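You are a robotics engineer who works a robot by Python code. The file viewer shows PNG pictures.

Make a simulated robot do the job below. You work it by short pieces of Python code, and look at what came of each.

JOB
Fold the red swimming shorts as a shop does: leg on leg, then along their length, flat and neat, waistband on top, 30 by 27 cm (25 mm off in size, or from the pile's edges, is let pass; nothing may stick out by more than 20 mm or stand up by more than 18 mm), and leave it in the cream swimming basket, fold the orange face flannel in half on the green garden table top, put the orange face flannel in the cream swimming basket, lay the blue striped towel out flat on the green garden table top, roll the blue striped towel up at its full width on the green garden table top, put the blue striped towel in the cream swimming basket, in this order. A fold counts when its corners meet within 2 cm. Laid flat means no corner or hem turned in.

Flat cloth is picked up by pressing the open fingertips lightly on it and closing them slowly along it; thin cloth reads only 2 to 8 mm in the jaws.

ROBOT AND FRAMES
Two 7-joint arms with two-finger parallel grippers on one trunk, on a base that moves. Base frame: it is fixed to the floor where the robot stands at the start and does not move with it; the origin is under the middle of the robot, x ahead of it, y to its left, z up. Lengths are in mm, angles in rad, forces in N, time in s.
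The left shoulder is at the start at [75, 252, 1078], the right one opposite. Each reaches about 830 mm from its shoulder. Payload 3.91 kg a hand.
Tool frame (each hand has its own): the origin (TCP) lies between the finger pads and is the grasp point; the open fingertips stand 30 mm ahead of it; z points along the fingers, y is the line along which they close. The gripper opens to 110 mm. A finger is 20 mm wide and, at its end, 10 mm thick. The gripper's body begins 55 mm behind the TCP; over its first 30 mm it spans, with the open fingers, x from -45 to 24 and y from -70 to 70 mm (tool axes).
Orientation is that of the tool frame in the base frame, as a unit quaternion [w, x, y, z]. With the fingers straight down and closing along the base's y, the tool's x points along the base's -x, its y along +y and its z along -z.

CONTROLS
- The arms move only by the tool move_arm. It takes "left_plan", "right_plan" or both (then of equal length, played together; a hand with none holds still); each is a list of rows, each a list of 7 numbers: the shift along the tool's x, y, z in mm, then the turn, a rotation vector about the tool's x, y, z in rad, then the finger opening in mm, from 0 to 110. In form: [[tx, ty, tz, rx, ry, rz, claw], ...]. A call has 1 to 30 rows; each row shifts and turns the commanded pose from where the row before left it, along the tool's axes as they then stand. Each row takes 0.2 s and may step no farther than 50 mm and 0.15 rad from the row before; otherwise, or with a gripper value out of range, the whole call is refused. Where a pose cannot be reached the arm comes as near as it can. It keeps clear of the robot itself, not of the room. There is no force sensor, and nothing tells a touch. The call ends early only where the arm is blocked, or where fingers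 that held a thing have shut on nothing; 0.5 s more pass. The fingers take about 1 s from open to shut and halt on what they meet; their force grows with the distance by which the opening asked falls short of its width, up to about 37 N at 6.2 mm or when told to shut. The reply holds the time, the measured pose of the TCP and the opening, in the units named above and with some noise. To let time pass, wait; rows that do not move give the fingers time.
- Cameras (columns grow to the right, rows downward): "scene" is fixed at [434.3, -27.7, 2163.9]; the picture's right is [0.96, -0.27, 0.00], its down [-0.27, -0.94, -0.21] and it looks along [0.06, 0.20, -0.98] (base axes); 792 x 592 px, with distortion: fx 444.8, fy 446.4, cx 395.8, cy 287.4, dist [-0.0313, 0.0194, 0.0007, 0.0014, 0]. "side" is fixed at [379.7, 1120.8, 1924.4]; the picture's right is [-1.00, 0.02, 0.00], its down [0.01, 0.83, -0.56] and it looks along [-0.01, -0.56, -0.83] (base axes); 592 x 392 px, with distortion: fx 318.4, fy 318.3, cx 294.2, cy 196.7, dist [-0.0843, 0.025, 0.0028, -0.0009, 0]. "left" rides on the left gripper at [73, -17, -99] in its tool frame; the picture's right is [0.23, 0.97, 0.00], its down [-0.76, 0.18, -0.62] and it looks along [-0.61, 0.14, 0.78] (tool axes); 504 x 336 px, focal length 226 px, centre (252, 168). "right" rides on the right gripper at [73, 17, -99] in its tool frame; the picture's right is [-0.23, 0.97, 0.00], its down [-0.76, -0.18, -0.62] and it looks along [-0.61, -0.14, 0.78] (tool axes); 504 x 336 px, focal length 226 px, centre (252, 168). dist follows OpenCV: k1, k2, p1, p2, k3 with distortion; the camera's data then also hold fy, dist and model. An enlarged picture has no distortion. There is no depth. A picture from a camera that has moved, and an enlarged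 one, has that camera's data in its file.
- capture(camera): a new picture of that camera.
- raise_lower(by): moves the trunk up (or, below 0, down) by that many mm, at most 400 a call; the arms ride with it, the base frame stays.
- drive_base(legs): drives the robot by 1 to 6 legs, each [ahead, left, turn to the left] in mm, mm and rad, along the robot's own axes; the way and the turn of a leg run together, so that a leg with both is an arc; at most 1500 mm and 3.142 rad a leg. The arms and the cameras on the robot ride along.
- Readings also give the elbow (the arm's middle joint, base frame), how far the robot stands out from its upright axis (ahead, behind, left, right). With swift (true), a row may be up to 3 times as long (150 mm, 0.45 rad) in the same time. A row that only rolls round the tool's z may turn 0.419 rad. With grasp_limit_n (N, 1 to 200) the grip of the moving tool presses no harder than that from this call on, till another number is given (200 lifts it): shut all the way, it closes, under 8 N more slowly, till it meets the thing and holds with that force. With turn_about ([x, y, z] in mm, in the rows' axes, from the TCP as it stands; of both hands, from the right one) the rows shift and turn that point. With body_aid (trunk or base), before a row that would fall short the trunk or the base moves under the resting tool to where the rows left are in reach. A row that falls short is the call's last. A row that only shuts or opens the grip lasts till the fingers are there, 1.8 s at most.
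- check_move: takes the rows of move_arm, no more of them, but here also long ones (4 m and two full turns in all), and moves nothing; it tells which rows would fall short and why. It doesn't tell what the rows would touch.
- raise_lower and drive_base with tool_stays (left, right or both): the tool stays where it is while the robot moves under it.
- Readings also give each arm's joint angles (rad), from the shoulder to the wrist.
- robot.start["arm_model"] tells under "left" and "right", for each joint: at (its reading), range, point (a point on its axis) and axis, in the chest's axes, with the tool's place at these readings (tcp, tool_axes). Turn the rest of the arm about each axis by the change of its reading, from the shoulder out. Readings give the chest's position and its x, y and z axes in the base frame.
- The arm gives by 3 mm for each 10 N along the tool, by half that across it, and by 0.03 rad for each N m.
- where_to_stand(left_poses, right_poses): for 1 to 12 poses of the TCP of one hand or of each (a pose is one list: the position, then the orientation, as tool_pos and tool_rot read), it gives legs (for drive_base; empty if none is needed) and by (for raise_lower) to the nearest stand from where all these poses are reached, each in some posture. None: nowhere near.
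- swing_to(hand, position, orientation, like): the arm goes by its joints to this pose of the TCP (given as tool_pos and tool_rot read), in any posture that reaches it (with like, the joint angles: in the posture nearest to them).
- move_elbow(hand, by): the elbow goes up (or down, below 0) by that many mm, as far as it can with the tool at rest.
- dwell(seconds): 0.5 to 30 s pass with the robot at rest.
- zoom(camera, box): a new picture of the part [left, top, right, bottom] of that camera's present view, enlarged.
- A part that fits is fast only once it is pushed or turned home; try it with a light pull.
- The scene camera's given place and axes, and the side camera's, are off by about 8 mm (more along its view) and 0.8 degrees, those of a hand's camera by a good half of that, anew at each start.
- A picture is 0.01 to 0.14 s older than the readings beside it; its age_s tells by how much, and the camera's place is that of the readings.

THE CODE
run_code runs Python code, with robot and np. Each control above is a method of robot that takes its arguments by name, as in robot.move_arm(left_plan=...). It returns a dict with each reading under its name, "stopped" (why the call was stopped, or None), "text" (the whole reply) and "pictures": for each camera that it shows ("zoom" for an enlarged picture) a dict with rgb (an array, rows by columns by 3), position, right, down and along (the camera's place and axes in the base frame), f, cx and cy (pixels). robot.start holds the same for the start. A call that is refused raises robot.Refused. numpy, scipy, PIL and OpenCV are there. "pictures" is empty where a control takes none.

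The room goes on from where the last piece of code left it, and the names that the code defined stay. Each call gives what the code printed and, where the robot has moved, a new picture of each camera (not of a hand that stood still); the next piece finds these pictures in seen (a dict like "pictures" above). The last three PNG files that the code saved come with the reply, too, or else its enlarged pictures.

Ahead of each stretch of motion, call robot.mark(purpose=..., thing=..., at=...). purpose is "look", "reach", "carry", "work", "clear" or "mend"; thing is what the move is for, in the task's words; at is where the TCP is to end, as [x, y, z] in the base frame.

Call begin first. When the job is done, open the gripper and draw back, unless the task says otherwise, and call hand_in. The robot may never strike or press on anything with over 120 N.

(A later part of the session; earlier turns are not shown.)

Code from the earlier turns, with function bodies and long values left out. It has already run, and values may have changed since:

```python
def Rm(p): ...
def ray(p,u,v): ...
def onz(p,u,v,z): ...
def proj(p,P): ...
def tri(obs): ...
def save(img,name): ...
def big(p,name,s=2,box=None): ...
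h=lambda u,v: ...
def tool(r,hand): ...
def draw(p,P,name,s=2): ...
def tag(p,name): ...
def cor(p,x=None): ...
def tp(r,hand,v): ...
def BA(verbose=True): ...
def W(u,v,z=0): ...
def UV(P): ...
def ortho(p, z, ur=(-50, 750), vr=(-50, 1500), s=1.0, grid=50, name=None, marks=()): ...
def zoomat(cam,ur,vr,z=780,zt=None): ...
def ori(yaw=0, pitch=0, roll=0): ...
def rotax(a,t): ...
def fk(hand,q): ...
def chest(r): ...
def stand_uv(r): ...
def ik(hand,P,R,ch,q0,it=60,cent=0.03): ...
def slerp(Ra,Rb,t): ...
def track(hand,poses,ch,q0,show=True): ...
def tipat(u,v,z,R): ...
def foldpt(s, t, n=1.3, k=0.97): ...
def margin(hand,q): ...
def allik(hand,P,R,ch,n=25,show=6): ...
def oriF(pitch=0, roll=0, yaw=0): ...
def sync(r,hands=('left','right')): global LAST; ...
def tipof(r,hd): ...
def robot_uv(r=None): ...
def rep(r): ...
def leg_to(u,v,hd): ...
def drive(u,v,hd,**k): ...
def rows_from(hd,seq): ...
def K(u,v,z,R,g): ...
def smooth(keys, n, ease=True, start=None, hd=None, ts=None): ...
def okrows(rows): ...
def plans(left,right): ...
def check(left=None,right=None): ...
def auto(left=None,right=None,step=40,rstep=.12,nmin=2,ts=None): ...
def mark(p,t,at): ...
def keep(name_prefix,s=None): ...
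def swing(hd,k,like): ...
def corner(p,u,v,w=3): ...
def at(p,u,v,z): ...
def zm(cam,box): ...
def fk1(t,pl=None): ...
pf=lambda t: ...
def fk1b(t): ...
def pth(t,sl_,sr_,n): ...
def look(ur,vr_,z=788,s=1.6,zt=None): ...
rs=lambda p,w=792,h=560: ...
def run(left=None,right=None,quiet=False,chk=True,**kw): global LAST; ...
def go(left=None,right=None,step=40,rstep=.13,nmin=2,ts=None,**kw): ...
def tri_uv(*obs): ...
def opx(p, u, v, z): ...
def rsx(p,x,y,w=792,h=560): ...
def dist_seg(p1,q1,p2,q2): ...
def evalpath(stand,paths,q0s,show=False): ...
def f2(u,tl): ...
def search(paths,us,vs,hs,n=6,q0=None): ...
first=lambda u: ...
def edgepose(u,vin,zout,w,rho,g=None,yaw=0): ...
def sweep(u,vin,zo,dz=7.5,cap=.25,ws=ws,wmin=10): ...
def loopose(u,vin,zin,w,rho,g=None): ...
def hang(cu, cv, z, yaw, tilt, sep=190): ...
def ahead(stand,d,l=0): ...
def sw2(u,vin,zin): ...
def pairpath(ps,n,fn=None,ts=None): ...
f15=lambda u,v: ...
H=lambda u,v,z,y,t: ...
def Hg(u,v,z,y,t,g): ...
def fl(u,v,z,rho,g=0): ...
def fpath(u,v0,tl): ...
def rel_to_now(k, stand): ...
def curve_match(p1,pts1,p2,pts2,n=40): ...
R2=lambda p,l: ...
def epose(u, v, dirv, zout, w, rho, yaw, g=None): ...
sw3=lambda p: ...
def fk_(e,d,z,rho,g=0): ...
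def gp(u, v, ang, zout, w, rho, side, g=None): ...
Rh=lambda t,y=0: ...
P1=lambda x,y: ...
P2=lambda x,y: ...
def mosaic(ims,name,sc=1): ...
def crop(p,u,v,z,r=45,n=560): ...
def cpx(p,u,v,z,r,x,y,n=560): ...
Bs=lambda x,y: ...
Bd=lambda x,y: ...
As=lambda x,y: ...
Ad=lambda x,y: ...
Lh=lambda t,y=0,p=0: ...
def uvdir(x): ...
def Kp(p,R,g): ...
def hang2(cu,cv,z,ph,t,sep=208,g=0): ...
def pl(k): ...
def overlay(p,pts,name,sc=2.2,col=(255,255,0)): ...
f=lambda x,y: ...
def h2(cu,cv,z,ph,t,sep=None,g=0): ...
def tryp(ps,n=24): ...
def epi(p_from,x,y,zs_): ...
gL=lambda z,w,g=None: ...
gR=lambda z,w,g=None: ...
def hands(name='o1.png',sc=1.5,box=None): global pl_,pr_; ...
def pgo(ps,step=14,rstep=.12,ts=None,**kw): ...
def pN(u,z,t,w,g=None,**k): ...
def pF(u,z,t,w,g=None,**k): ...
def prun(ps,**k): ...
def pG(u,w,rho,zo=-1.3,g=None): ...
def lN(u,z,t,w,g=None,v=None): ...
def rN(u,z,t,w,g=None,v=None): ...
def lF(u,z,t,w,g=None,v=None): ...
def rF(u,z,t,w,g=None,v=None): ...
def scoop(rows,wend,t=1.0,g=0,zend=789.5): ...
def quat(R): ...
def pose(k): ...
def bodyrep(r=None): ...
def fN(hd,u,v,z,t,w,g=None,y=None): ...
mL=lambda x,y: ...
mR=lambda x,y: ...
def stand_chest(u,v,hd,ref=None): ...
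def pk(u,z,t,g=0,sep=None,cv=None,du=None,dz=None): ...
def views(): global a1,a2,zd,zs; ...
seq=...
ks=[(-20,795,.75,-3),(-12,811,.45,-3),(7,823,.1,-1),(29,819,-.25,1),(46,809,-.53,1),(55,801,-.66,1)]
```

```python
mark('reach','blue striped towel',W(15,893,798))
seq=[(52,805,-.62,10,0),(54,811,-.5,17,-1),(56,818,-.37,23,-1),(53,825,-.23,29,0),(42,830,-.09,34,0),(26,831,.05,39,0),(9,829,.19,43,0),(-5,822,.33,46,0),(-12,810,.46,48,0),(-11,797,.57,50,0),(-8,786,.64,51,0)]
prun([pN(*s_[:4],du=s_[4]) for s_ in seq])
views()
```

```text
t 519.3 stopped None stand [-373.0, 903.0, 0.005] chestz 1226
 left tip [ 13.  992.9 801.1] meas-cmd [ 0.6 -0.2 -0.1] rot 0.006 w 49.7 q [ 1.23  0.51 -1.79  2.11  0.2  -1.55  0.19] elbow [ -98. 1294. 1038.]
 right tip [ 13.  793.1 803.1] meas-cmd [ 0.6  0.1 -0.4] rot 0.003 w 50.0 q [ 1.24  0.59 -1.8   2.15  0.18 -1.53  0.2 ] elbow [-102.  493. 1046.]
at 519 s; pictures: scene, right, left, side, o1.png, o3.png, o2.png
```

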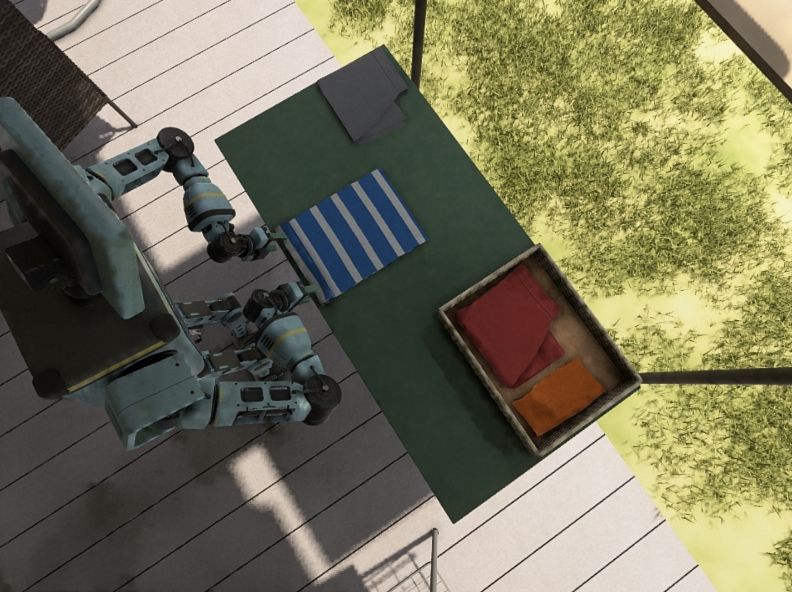

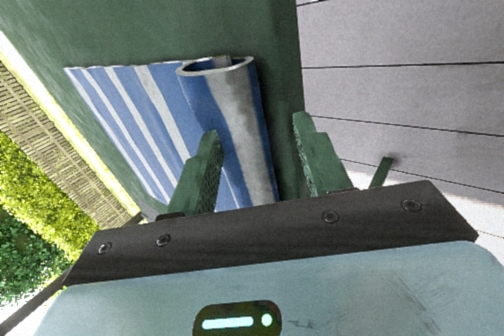

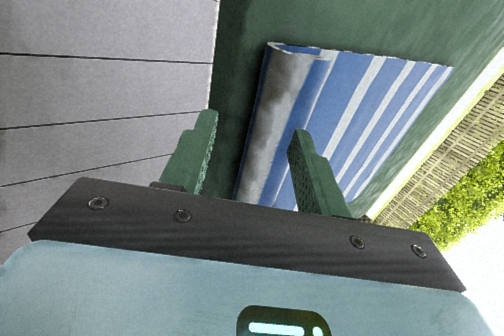

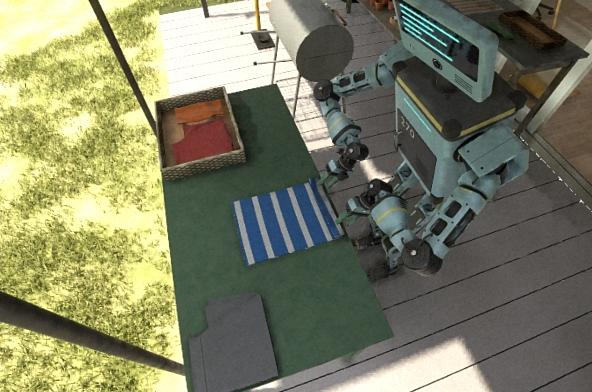

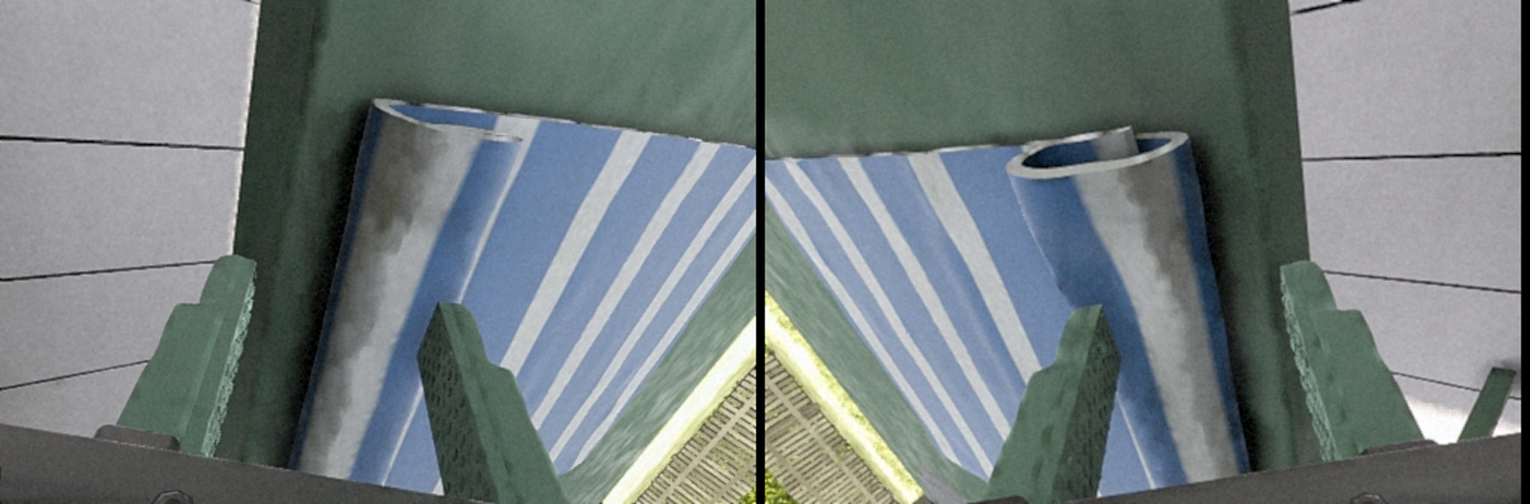

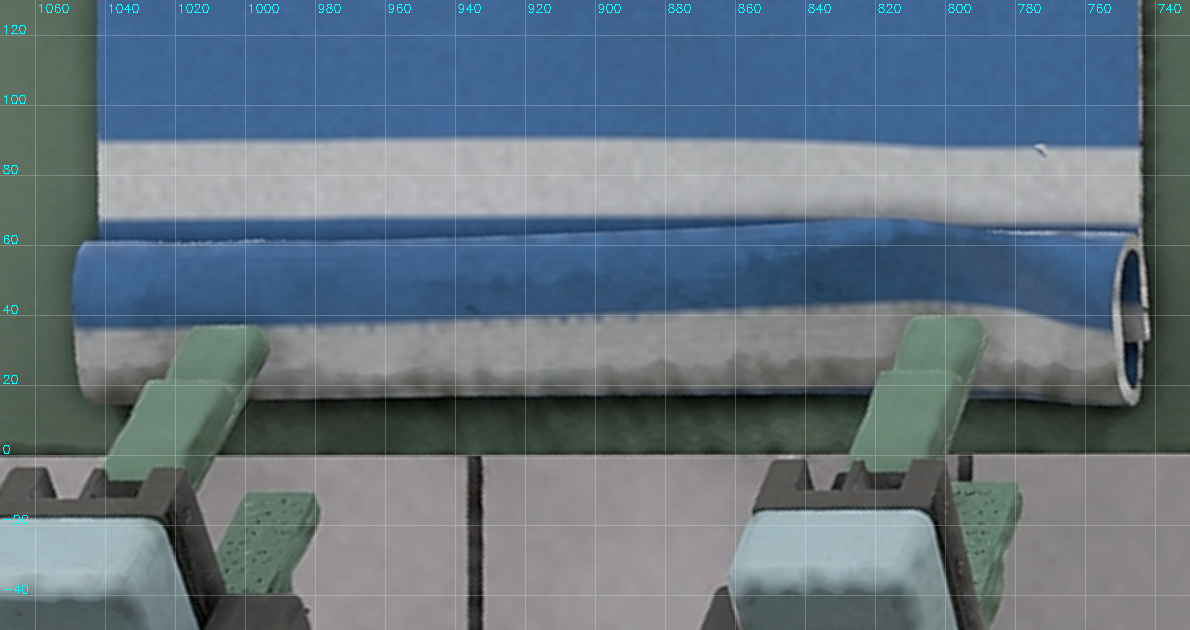

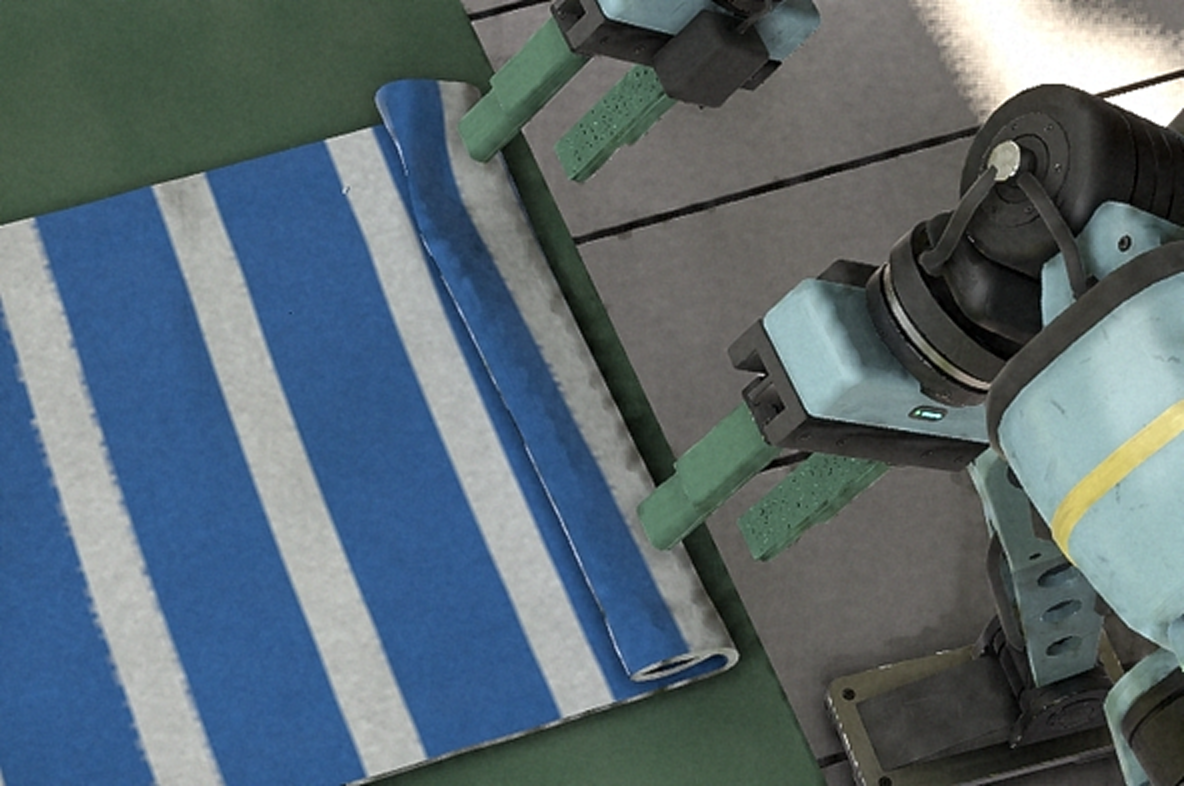

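```python
mark('work','blue striped towel',W(1,893,791))
prun([pF(39,811,.64,54,du=2),pF(39,804,.65,54,du=3),pF(35,797,.67,51,du=3),pF(31,792,.69,48,du=3),pF(29,790,.7,47,du=3),
      pF(23,790,.73,44,du=3),pF(15,790,.78,41,du=2.5),pF(8,790,.83,37,du=1.5),pF(3.5,790,.86,32,du=.5),
      pF(3,790.5,.88,24),pF(3,791.3,.9,16),pF(3,792.3,.9,9),pF(3,793.3,.9,6,0),pF(3,793.3,.9,6,0)])
views()
```

```text
t 522.5 stopped None stand [-373.0, 903.0, 0.005] chestz 1227
 left tip [3.000e-01 9.929e+02 7.911e+02] meas-cmd [-0.9  0.1  0.1] rot 0.006 w 4.2 q [ 1.14  0.48 -1.93  2.09 -0.22 -1.64  0.31] elbow [-116. 1286. 1011.]
 right tip [  1.6 793.  792.8] meas-cmd [ 0.5  0.1 -0.5] rot 0.004 w 8.4 q [ 1.13  0.55 -1.93  2.12 -0.23 -1.62  0.31] elbow [-120.  502. 1016.]
at 523 s; pictures: scene, right, left, side, o1.png, o3.png, o2.png
```

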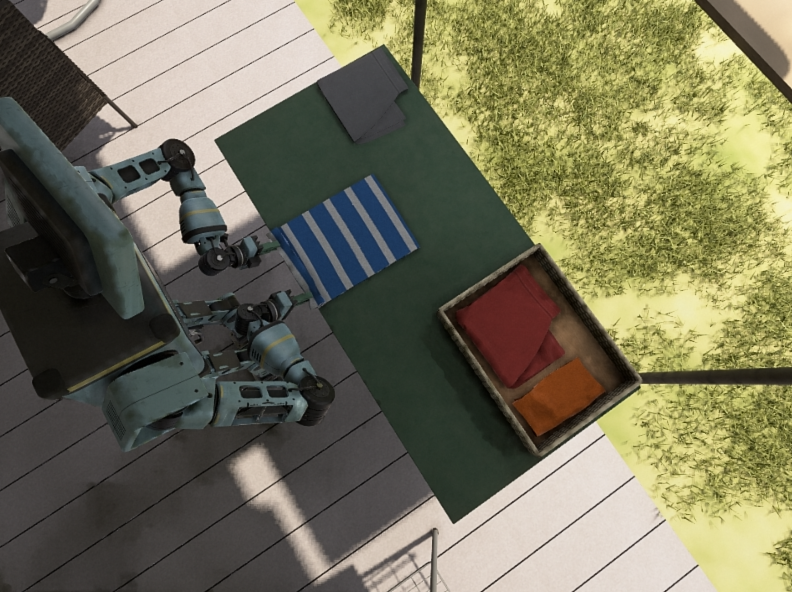

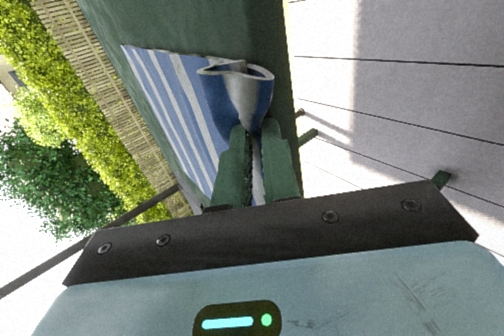

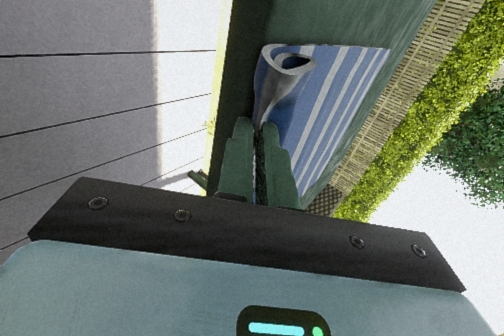

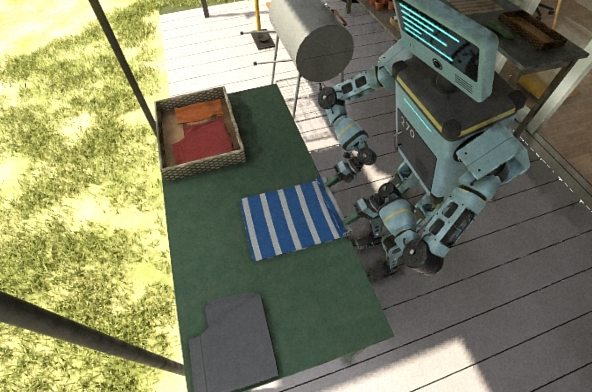

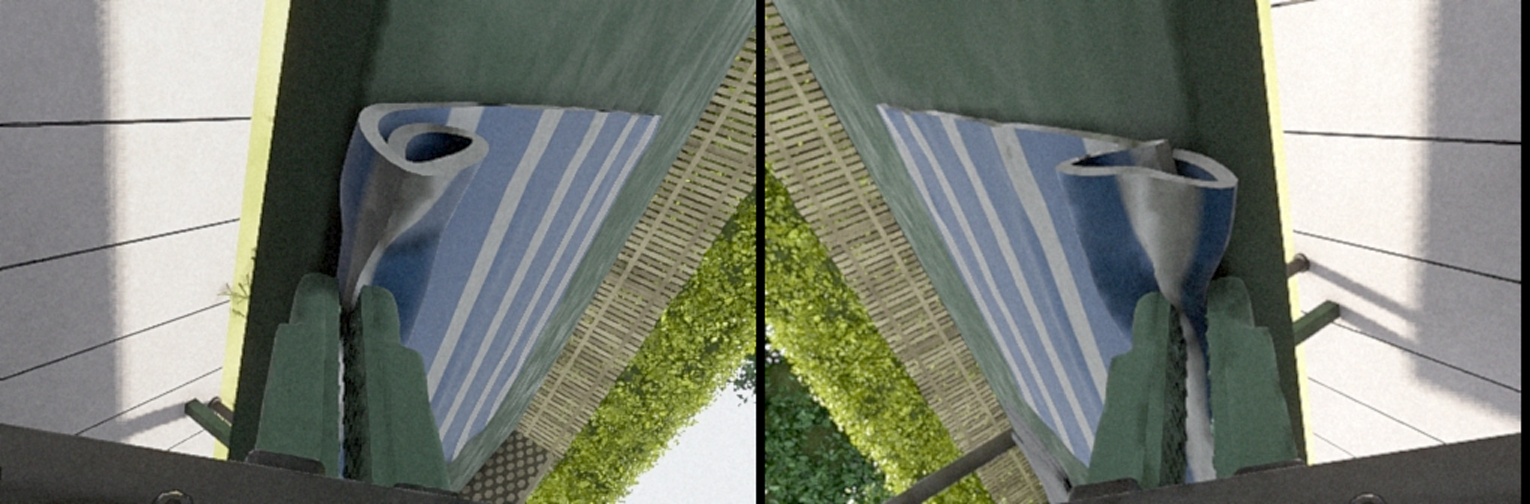

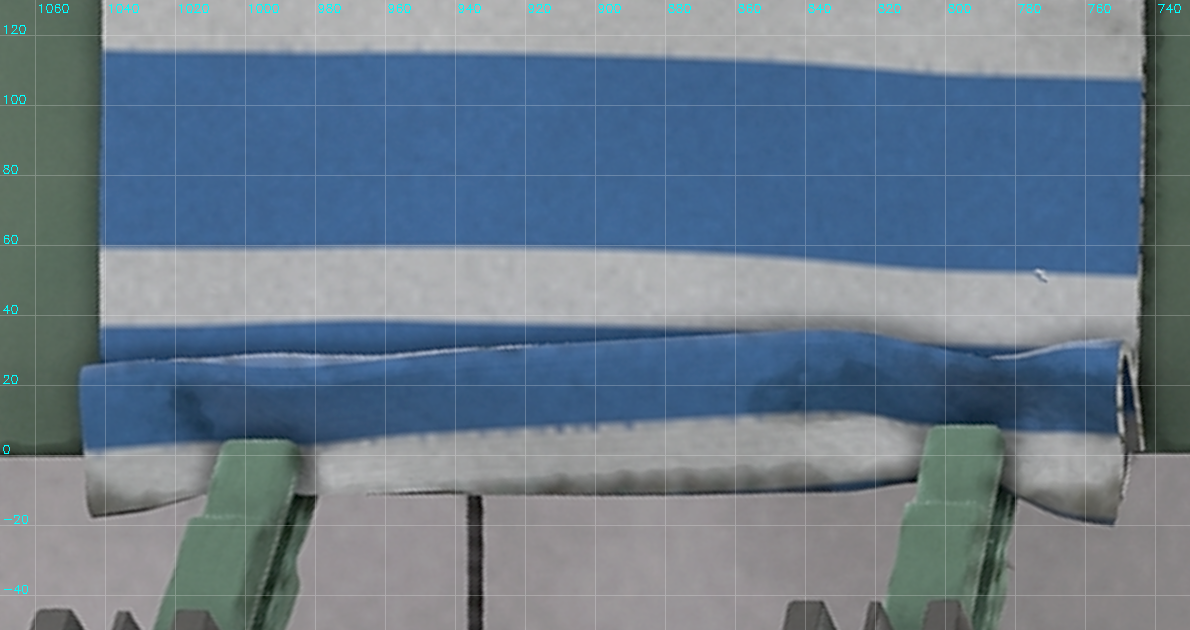

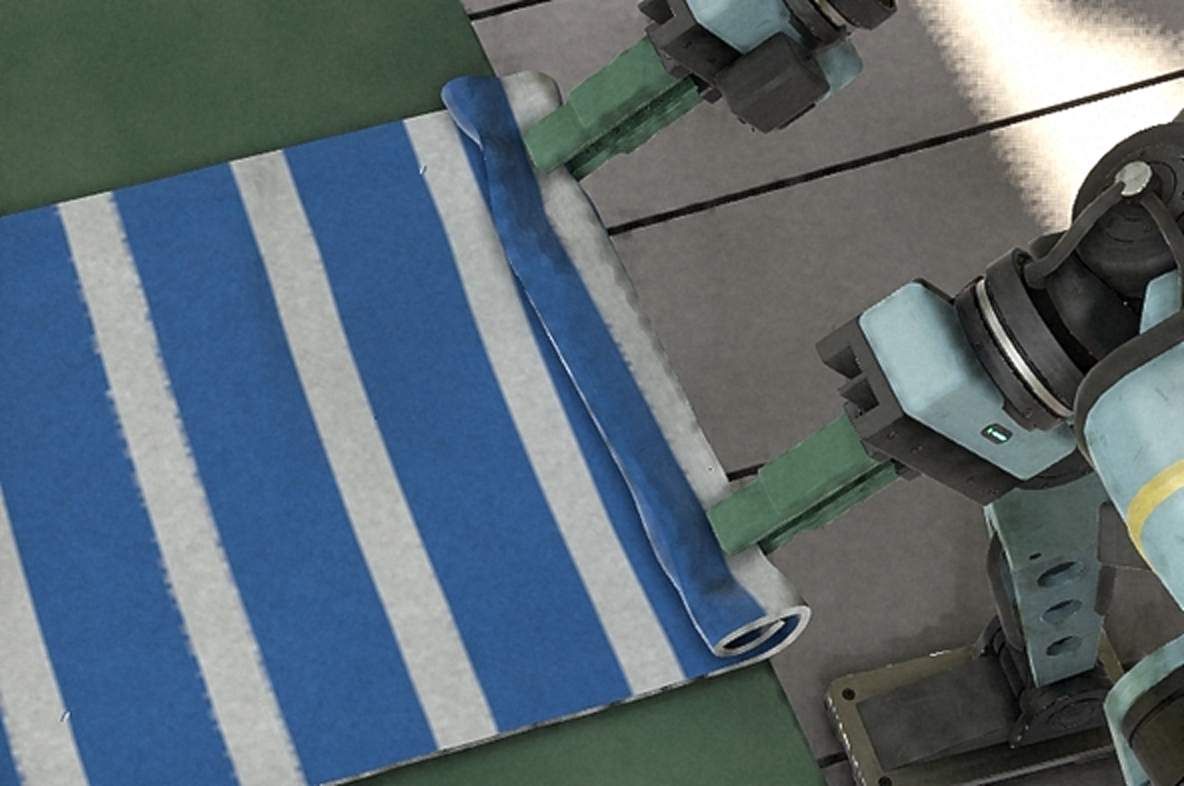

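```python
mark('work','blue striped towel',W(69,893,804))
ks=[(-13,798,.8,6),(-5,814,.5,5),(15,826,.13,3),(39,824,-.25,0),(58,814,-.55,-2),(69,804,-.68,-3)]
pgo([pk(u_,z_,t_,du=du_) for u_,z_,t_,du_ in ks],step=17,rstep=.14,ts=[.15,.34,.54,.73,.88,1])
views()
```

```text
t 526.8 stopped None stand [-373.0, 903.0, 0.005] chestz 1227
 left tip [ 68.7 991.6 803.6] meas-cmd [-0.3 -1.3 -0.4] rot 0.006 w 3.8 q [ 1.38  0.06 -1.44  0.69  1.59 -1.83 -0.93] elbow [ -41. 1146. 1074.]
 right tip [ 67.2 792.3 806.4] meas-cmd [ 1.1 -0.8  0.2] rot 0.005 w 4.5 q [ 1.39  0.16 -1.46  0.81  1.63 -1.82 -0.89] elbow [ -39.  629. 1075.]
at 527 s; pictures: scene, right, left, side, o1.png, o3.png, o2.png
```

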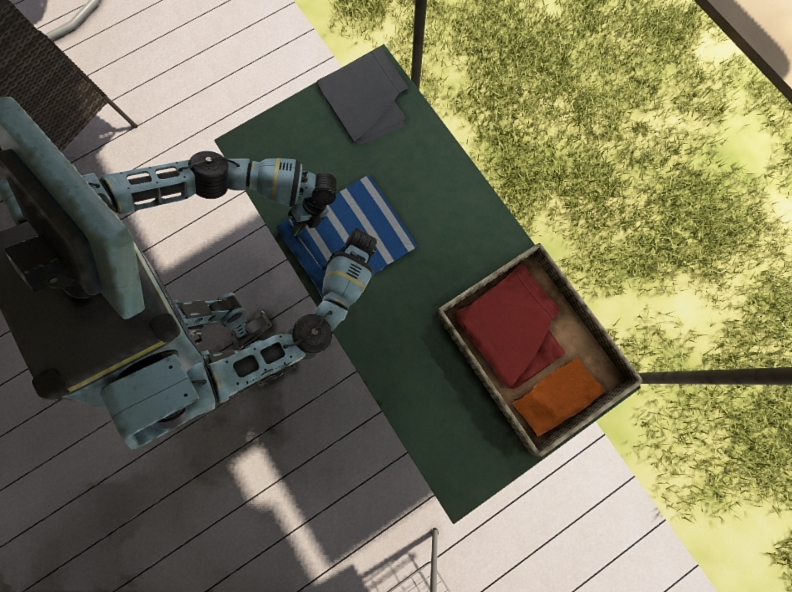

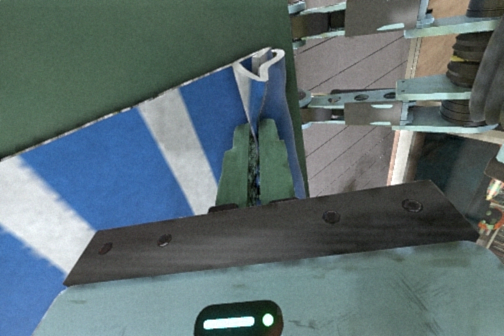

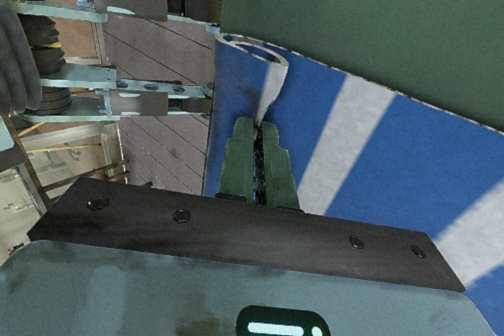

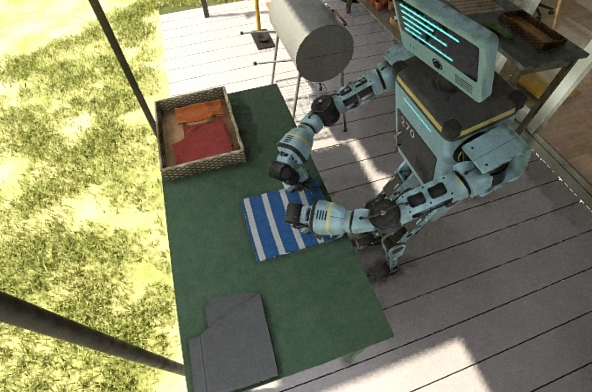

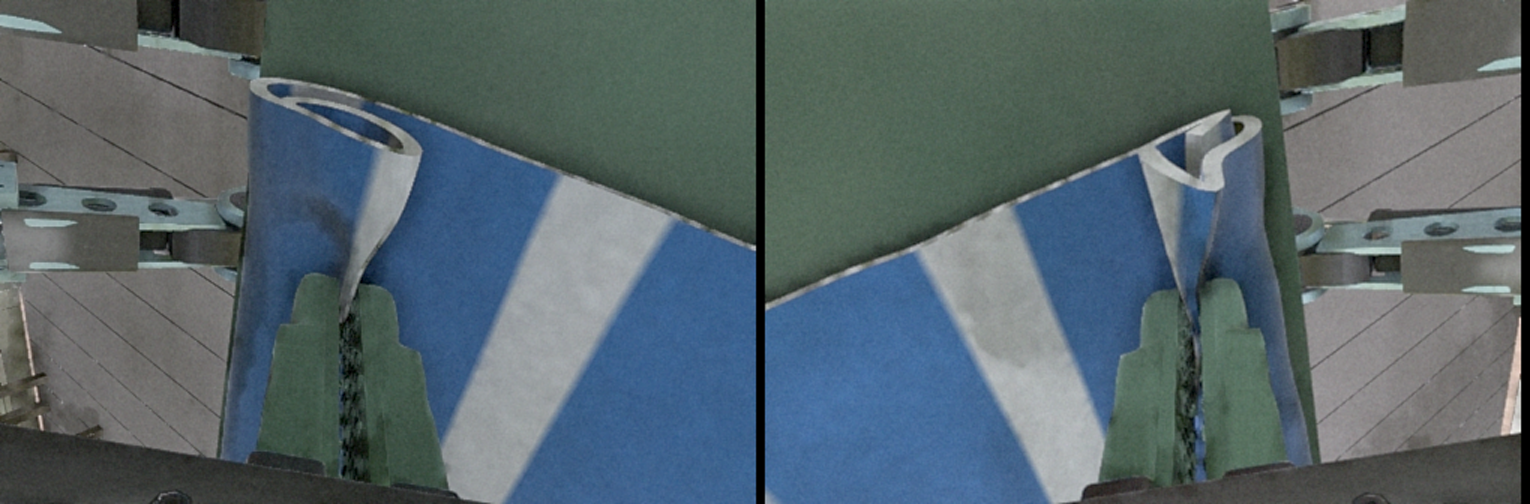

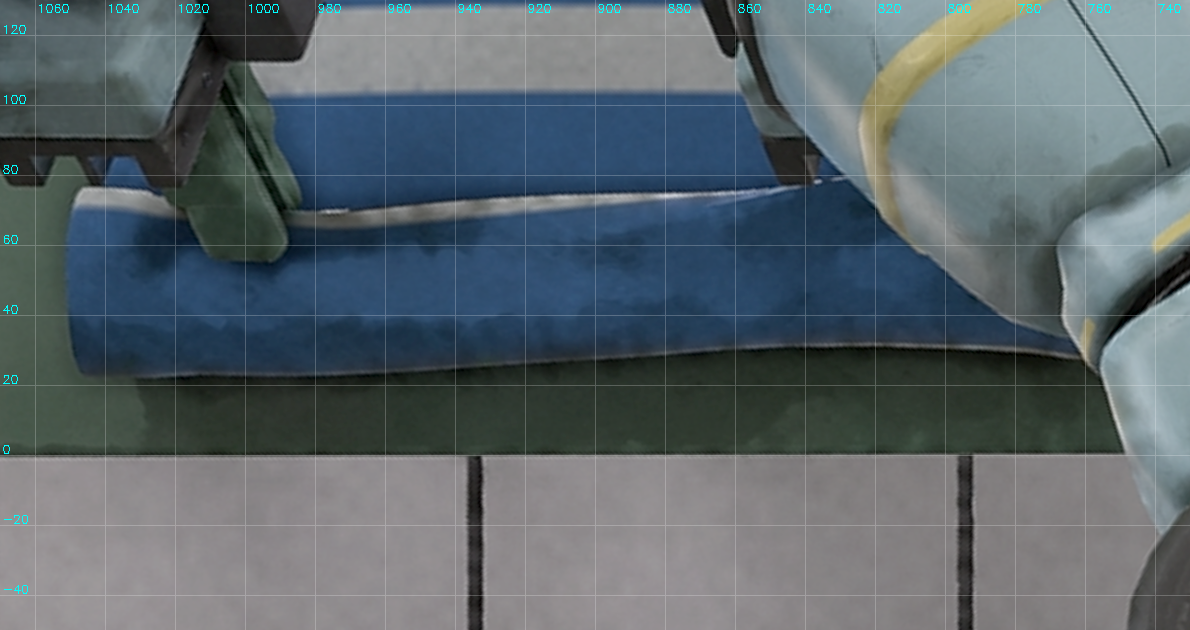

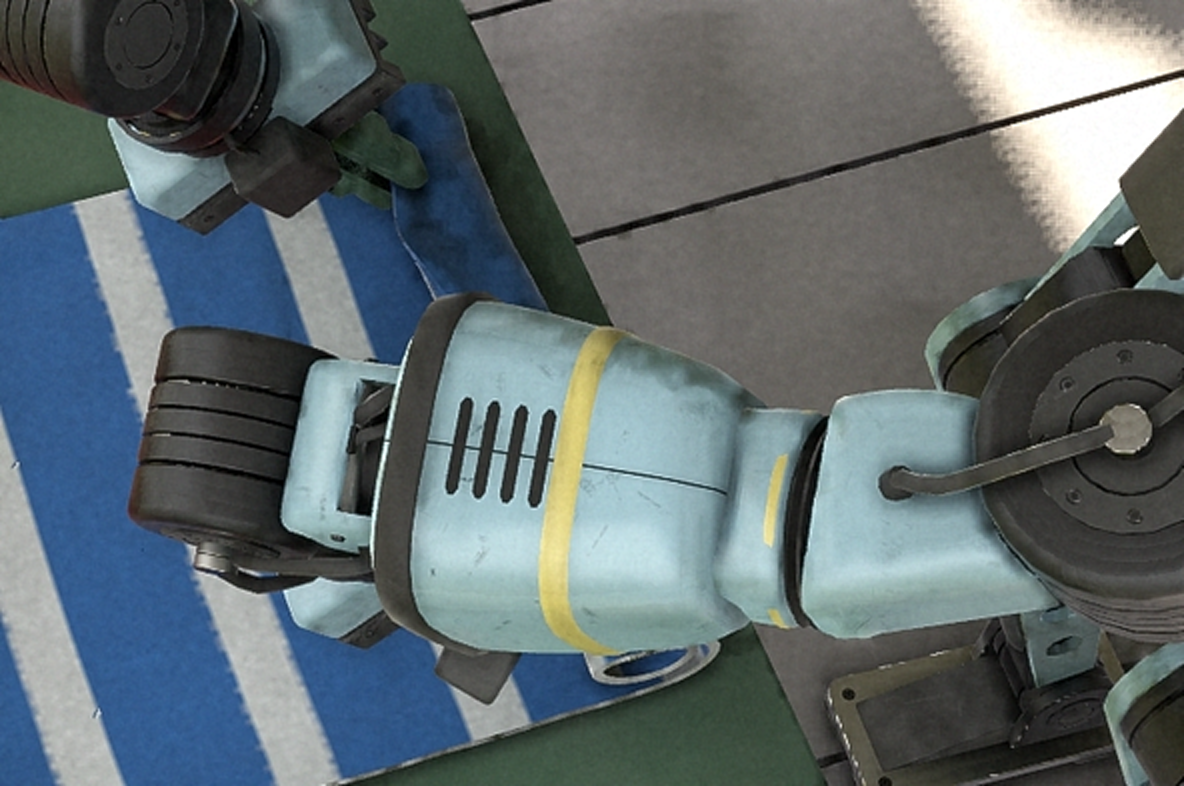

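```python
mark('reach','blue striped towel',W(22,893,805))
seq=[(66,807,-.64,11,-7),(67,813,-.52,18,-8),(69,821,-.38,24,-8),(66,829,-.24,30,-6),(55,836,-.1,36,-4),(38,838,.04,42,-2),(19,836,.18,48,0),(2,829,.31,53,0),(-8,817,.43,57,0),(-10,803,.53,60,0),(-8,791,.6,62,0)]
prun([pN(*s_[:4],du=s_[4]) for s_ in seq])
views()
```

```text
t 529.7 stopped None stand [-373.0, 903.0, 0.005] chestz 1227
 left tip [ 17.1 993.  807.8] meas-cmd [-0.5 -0.  -0.7] rot 0.005 w 62.6 q [ 1.27  0.52 -1.78  2.12  0.28 -1.54  0.18] elbow [ -92. 1295. 1049.]
 right tip [ 18.3 792.5 810.7] meas-cmd [ 0.7 -0.6 -0.1] rot 0.004 w 62.6 q [ 1.29  0.59 -1.8   2.16  0.28 -1.5   0.19] elbow [ -93.  491. 1060.]
at 530 s; pictures: scene, right, left, side, o1.png, o3.png, o2.png
```

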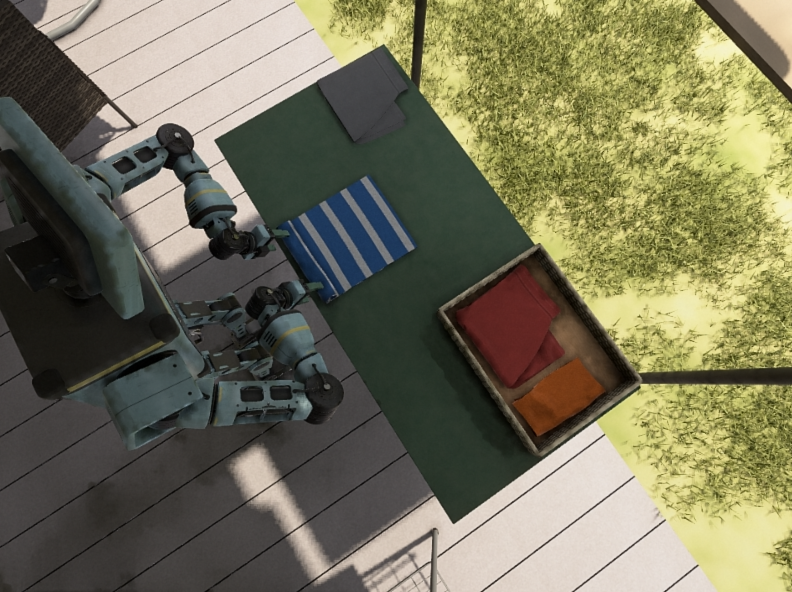

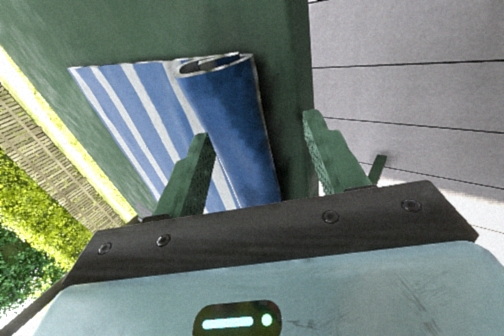

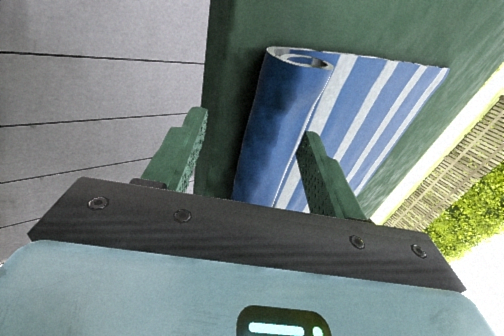

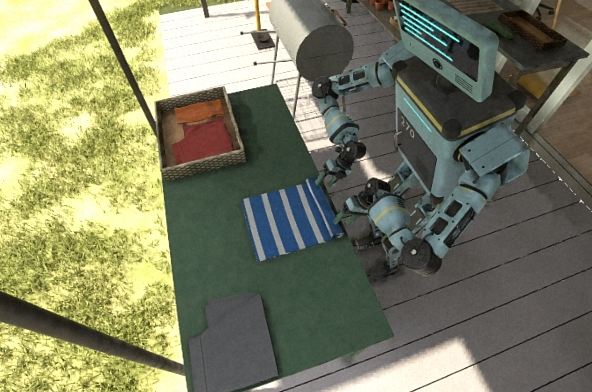

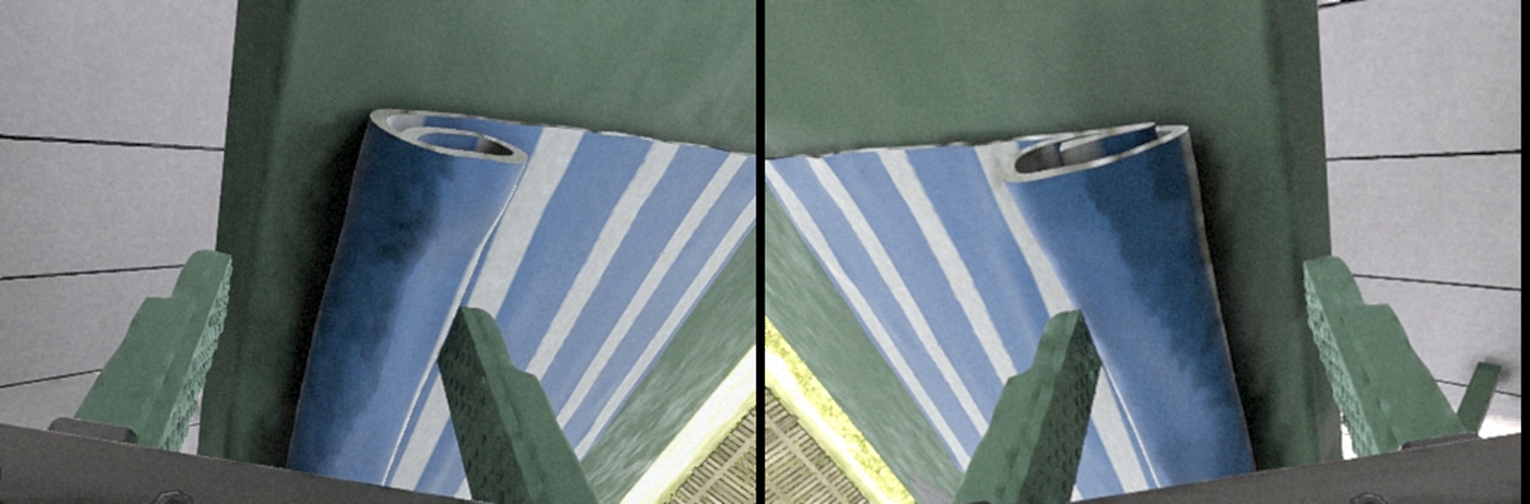

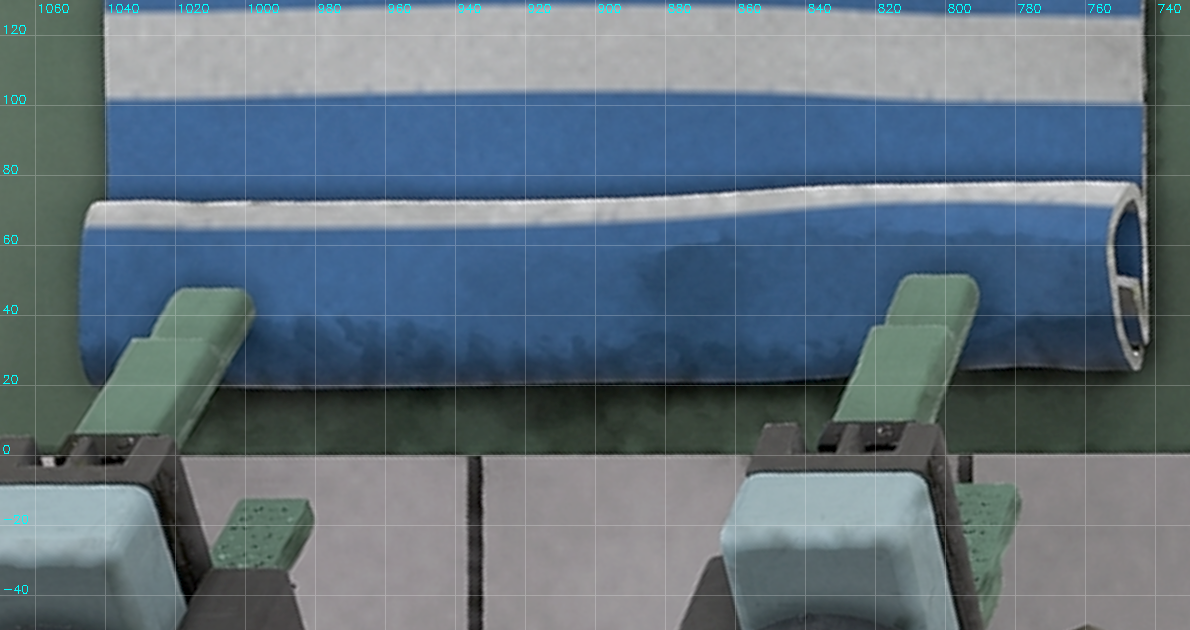

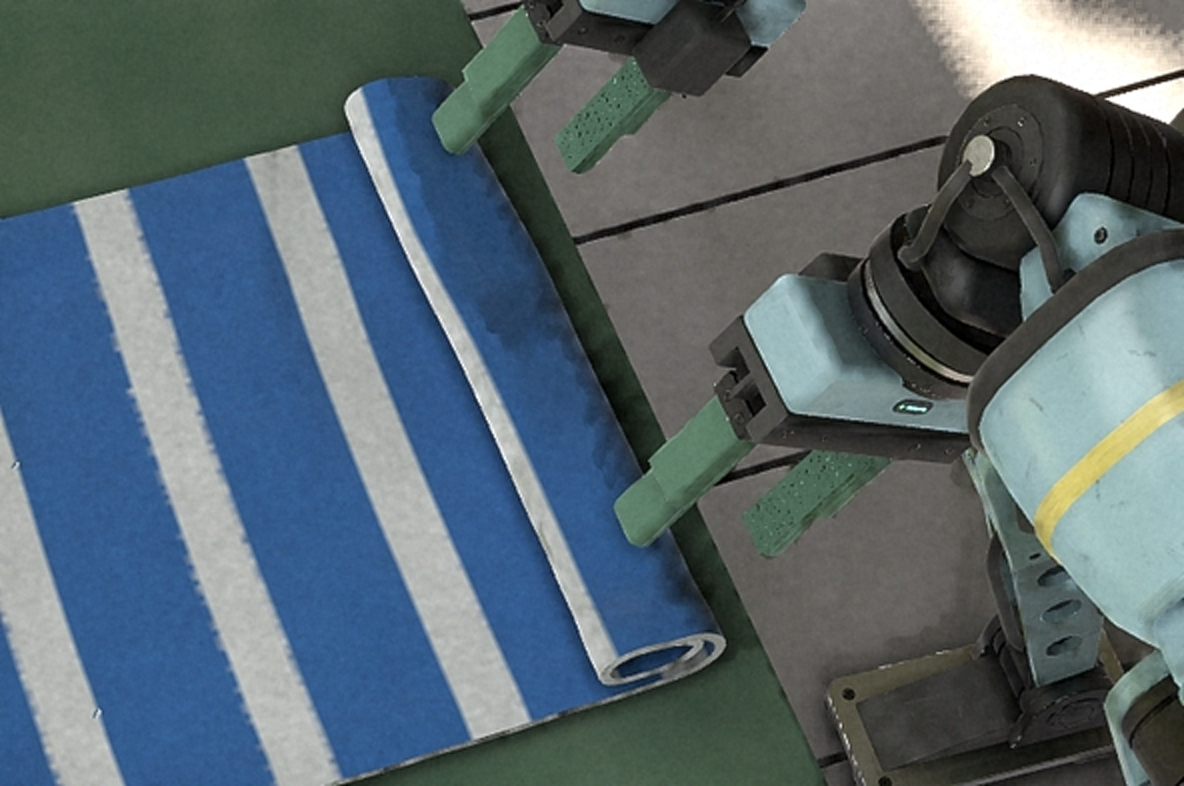

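```python
mark('work','blue striped towel',W(1,893,792))
prun([pF(46,816,.61,64,du=2),pF(45,807,.62,63,du=3),pF(42,799,.64,60,du=3),pF(39,794,.66,57,du=3),pF(37,792.3,.68,55,du=3),
      pF(30,792.3,.72,50,du=3),pF(21,792.3,.77,45,du=2.5),pF(12,792.3,.82,40,du=1.5),pF(6,792.3,.86,35,du=.5),pF(4,792.5,.9,28),
      pF(3.5,793,.93,20),pF(3.5,794,.95,12),pF(3.5,795,.95,7,0),pF(3.5,795,.95,7,0)])
views()
```

```text
t 532.7 stopped None stand [-373.0, 903.0, 0.005] chestz 1227
 left tip [4.000e-01 9.927e+02 7.920e+02] meas-cmd [-1.1 -0.2 -0.2] rot 0.004 w 8.8 q [ 1.15  0.46 -1.98  2.07 -0.26 -1.66  0.35] elbow [-113. 1280. 1012.]
 right tip [  1.9 792.8 793.8] meas-cmd [ 0.4 -0.2 -0.6] rot 0.003 w 8.4 q [ 1.14  0.54 -1.97  2.11 -0.28 -1.64  0.34] elbow [-118.  506. 1017.]
at 533 s; pictures: scene, right, left, side, o1.png, o3.png, o2.png
```

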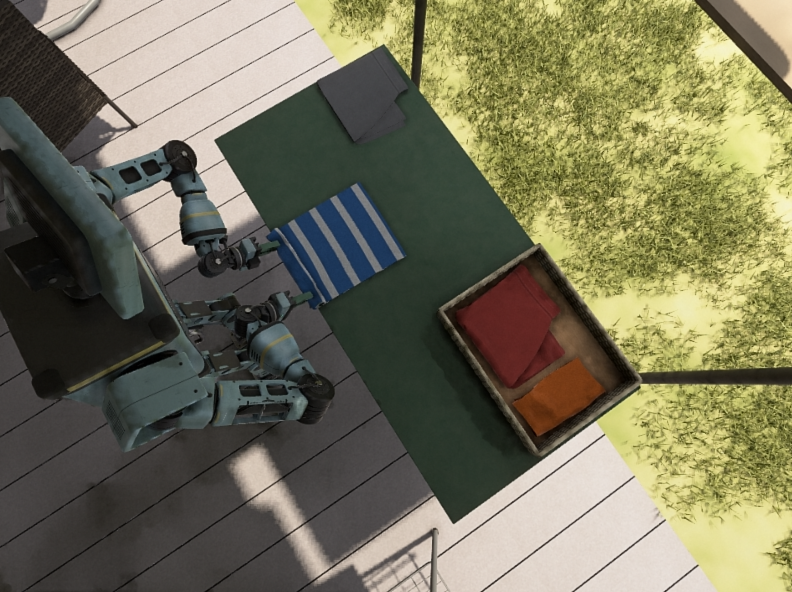

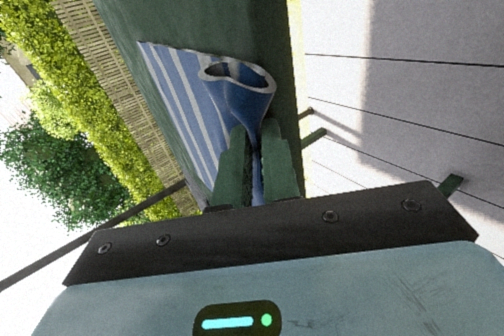

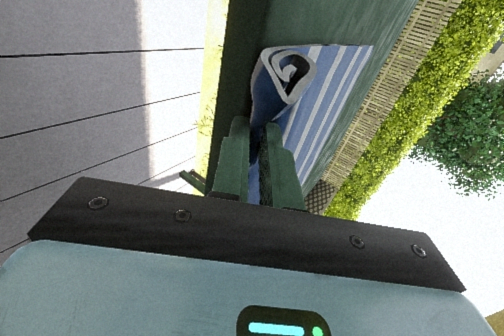

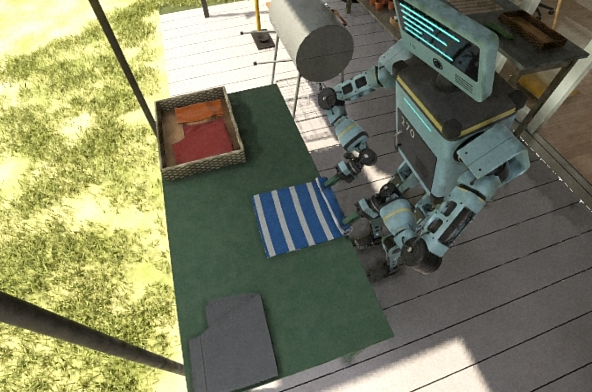

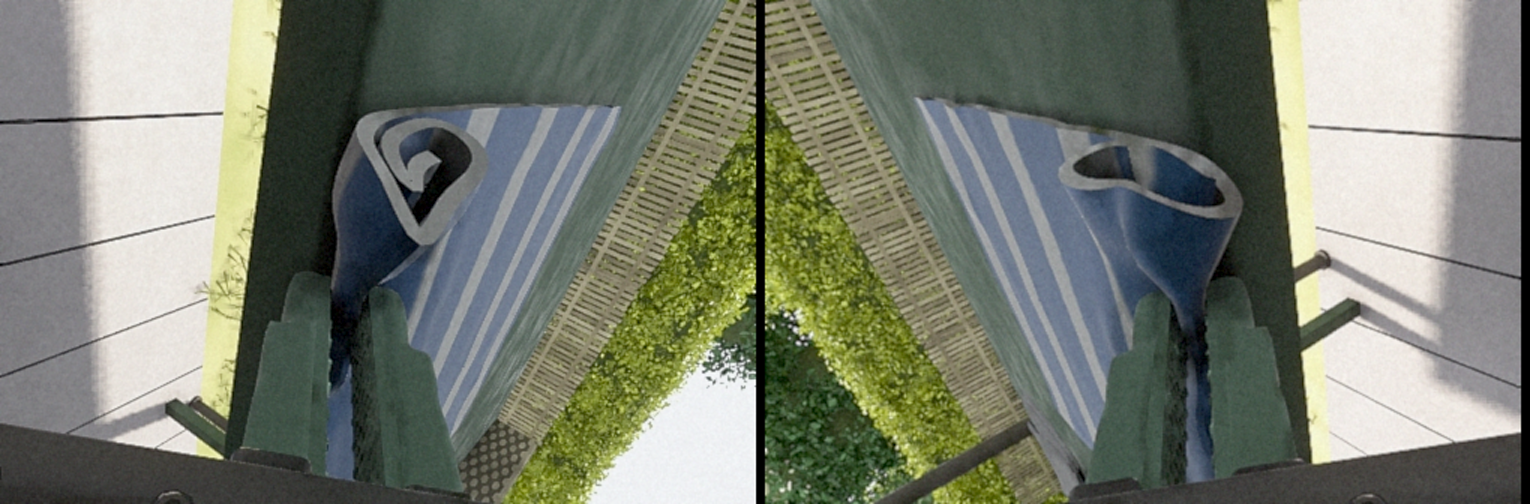

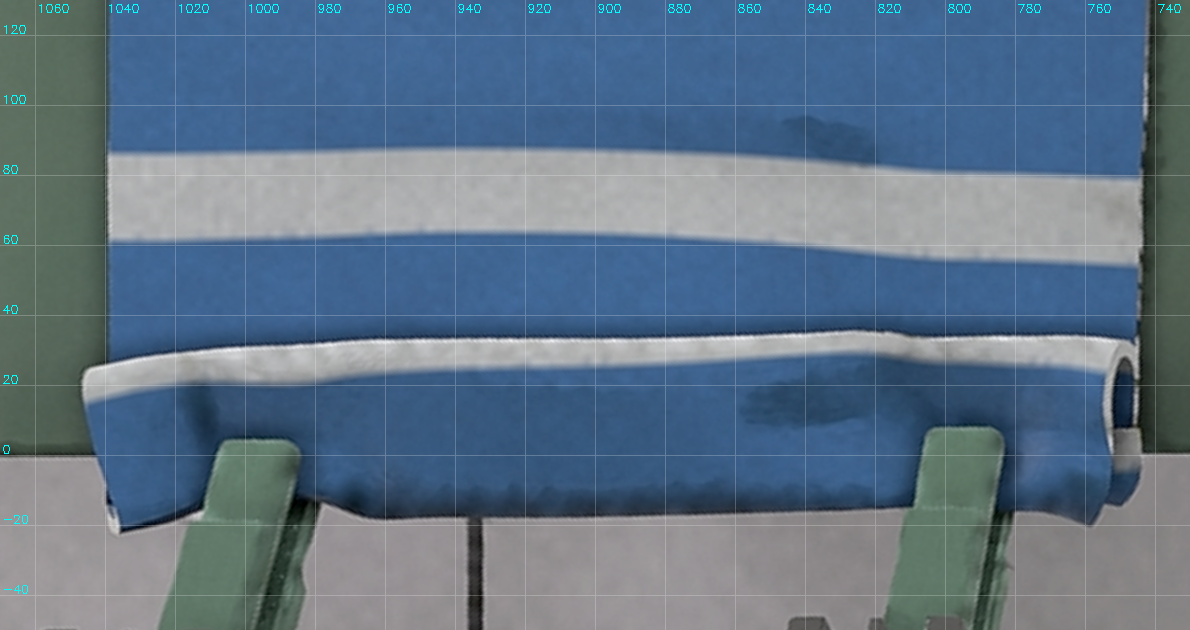

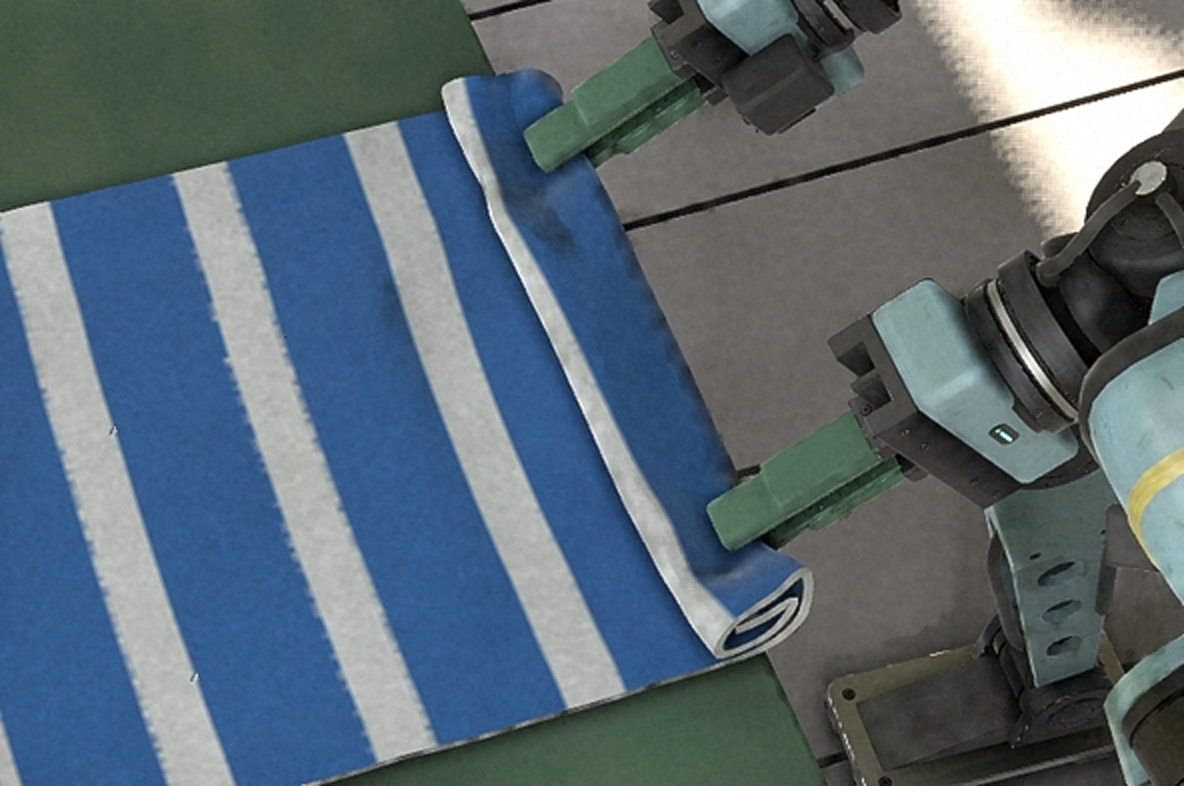

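```python
mark('work','blue striped towel',W(72,893,808))
ks=[(-15,799,.83,5),(-7,816,.52,4),(14,829,.15,2),(39,828,-.22,0),(59,818,-.52,-2),(72,808,-.65,-3)]
pgo([pk(u_,z_,t_,du=du_) for u_,z_,t_,du_ in ks],step=17,rstep=.14,ts=[.15,.34,.54,.73,.88,1])
views()
```

```text
t 536.8 stopped None stand [-373.0, 903.0, 0.005] chestz 1226
 left tip [ 71.  992.5 808.1] meas-cmd [-1.  -0.4  0.1] rot 0.006 w 8.0 q [ 1.39  0.09 -1.43  0.77  1.59 -1.81 -0.88] elbow [ -40. 1159. 1075.]
 right tip [ 70.1 793.1 809.8] meas-cmd [ 1.1  0.1 -0.5] rot 0.002 w 7.7 q [ 1.4   0.18 -1.47  0.86  1.63 -1.8  -0.87] elbow [ -38.  623. 1078.]
at 537 s; pictures: scene, right, left, side, o1.png, o3.png, o2.png
```

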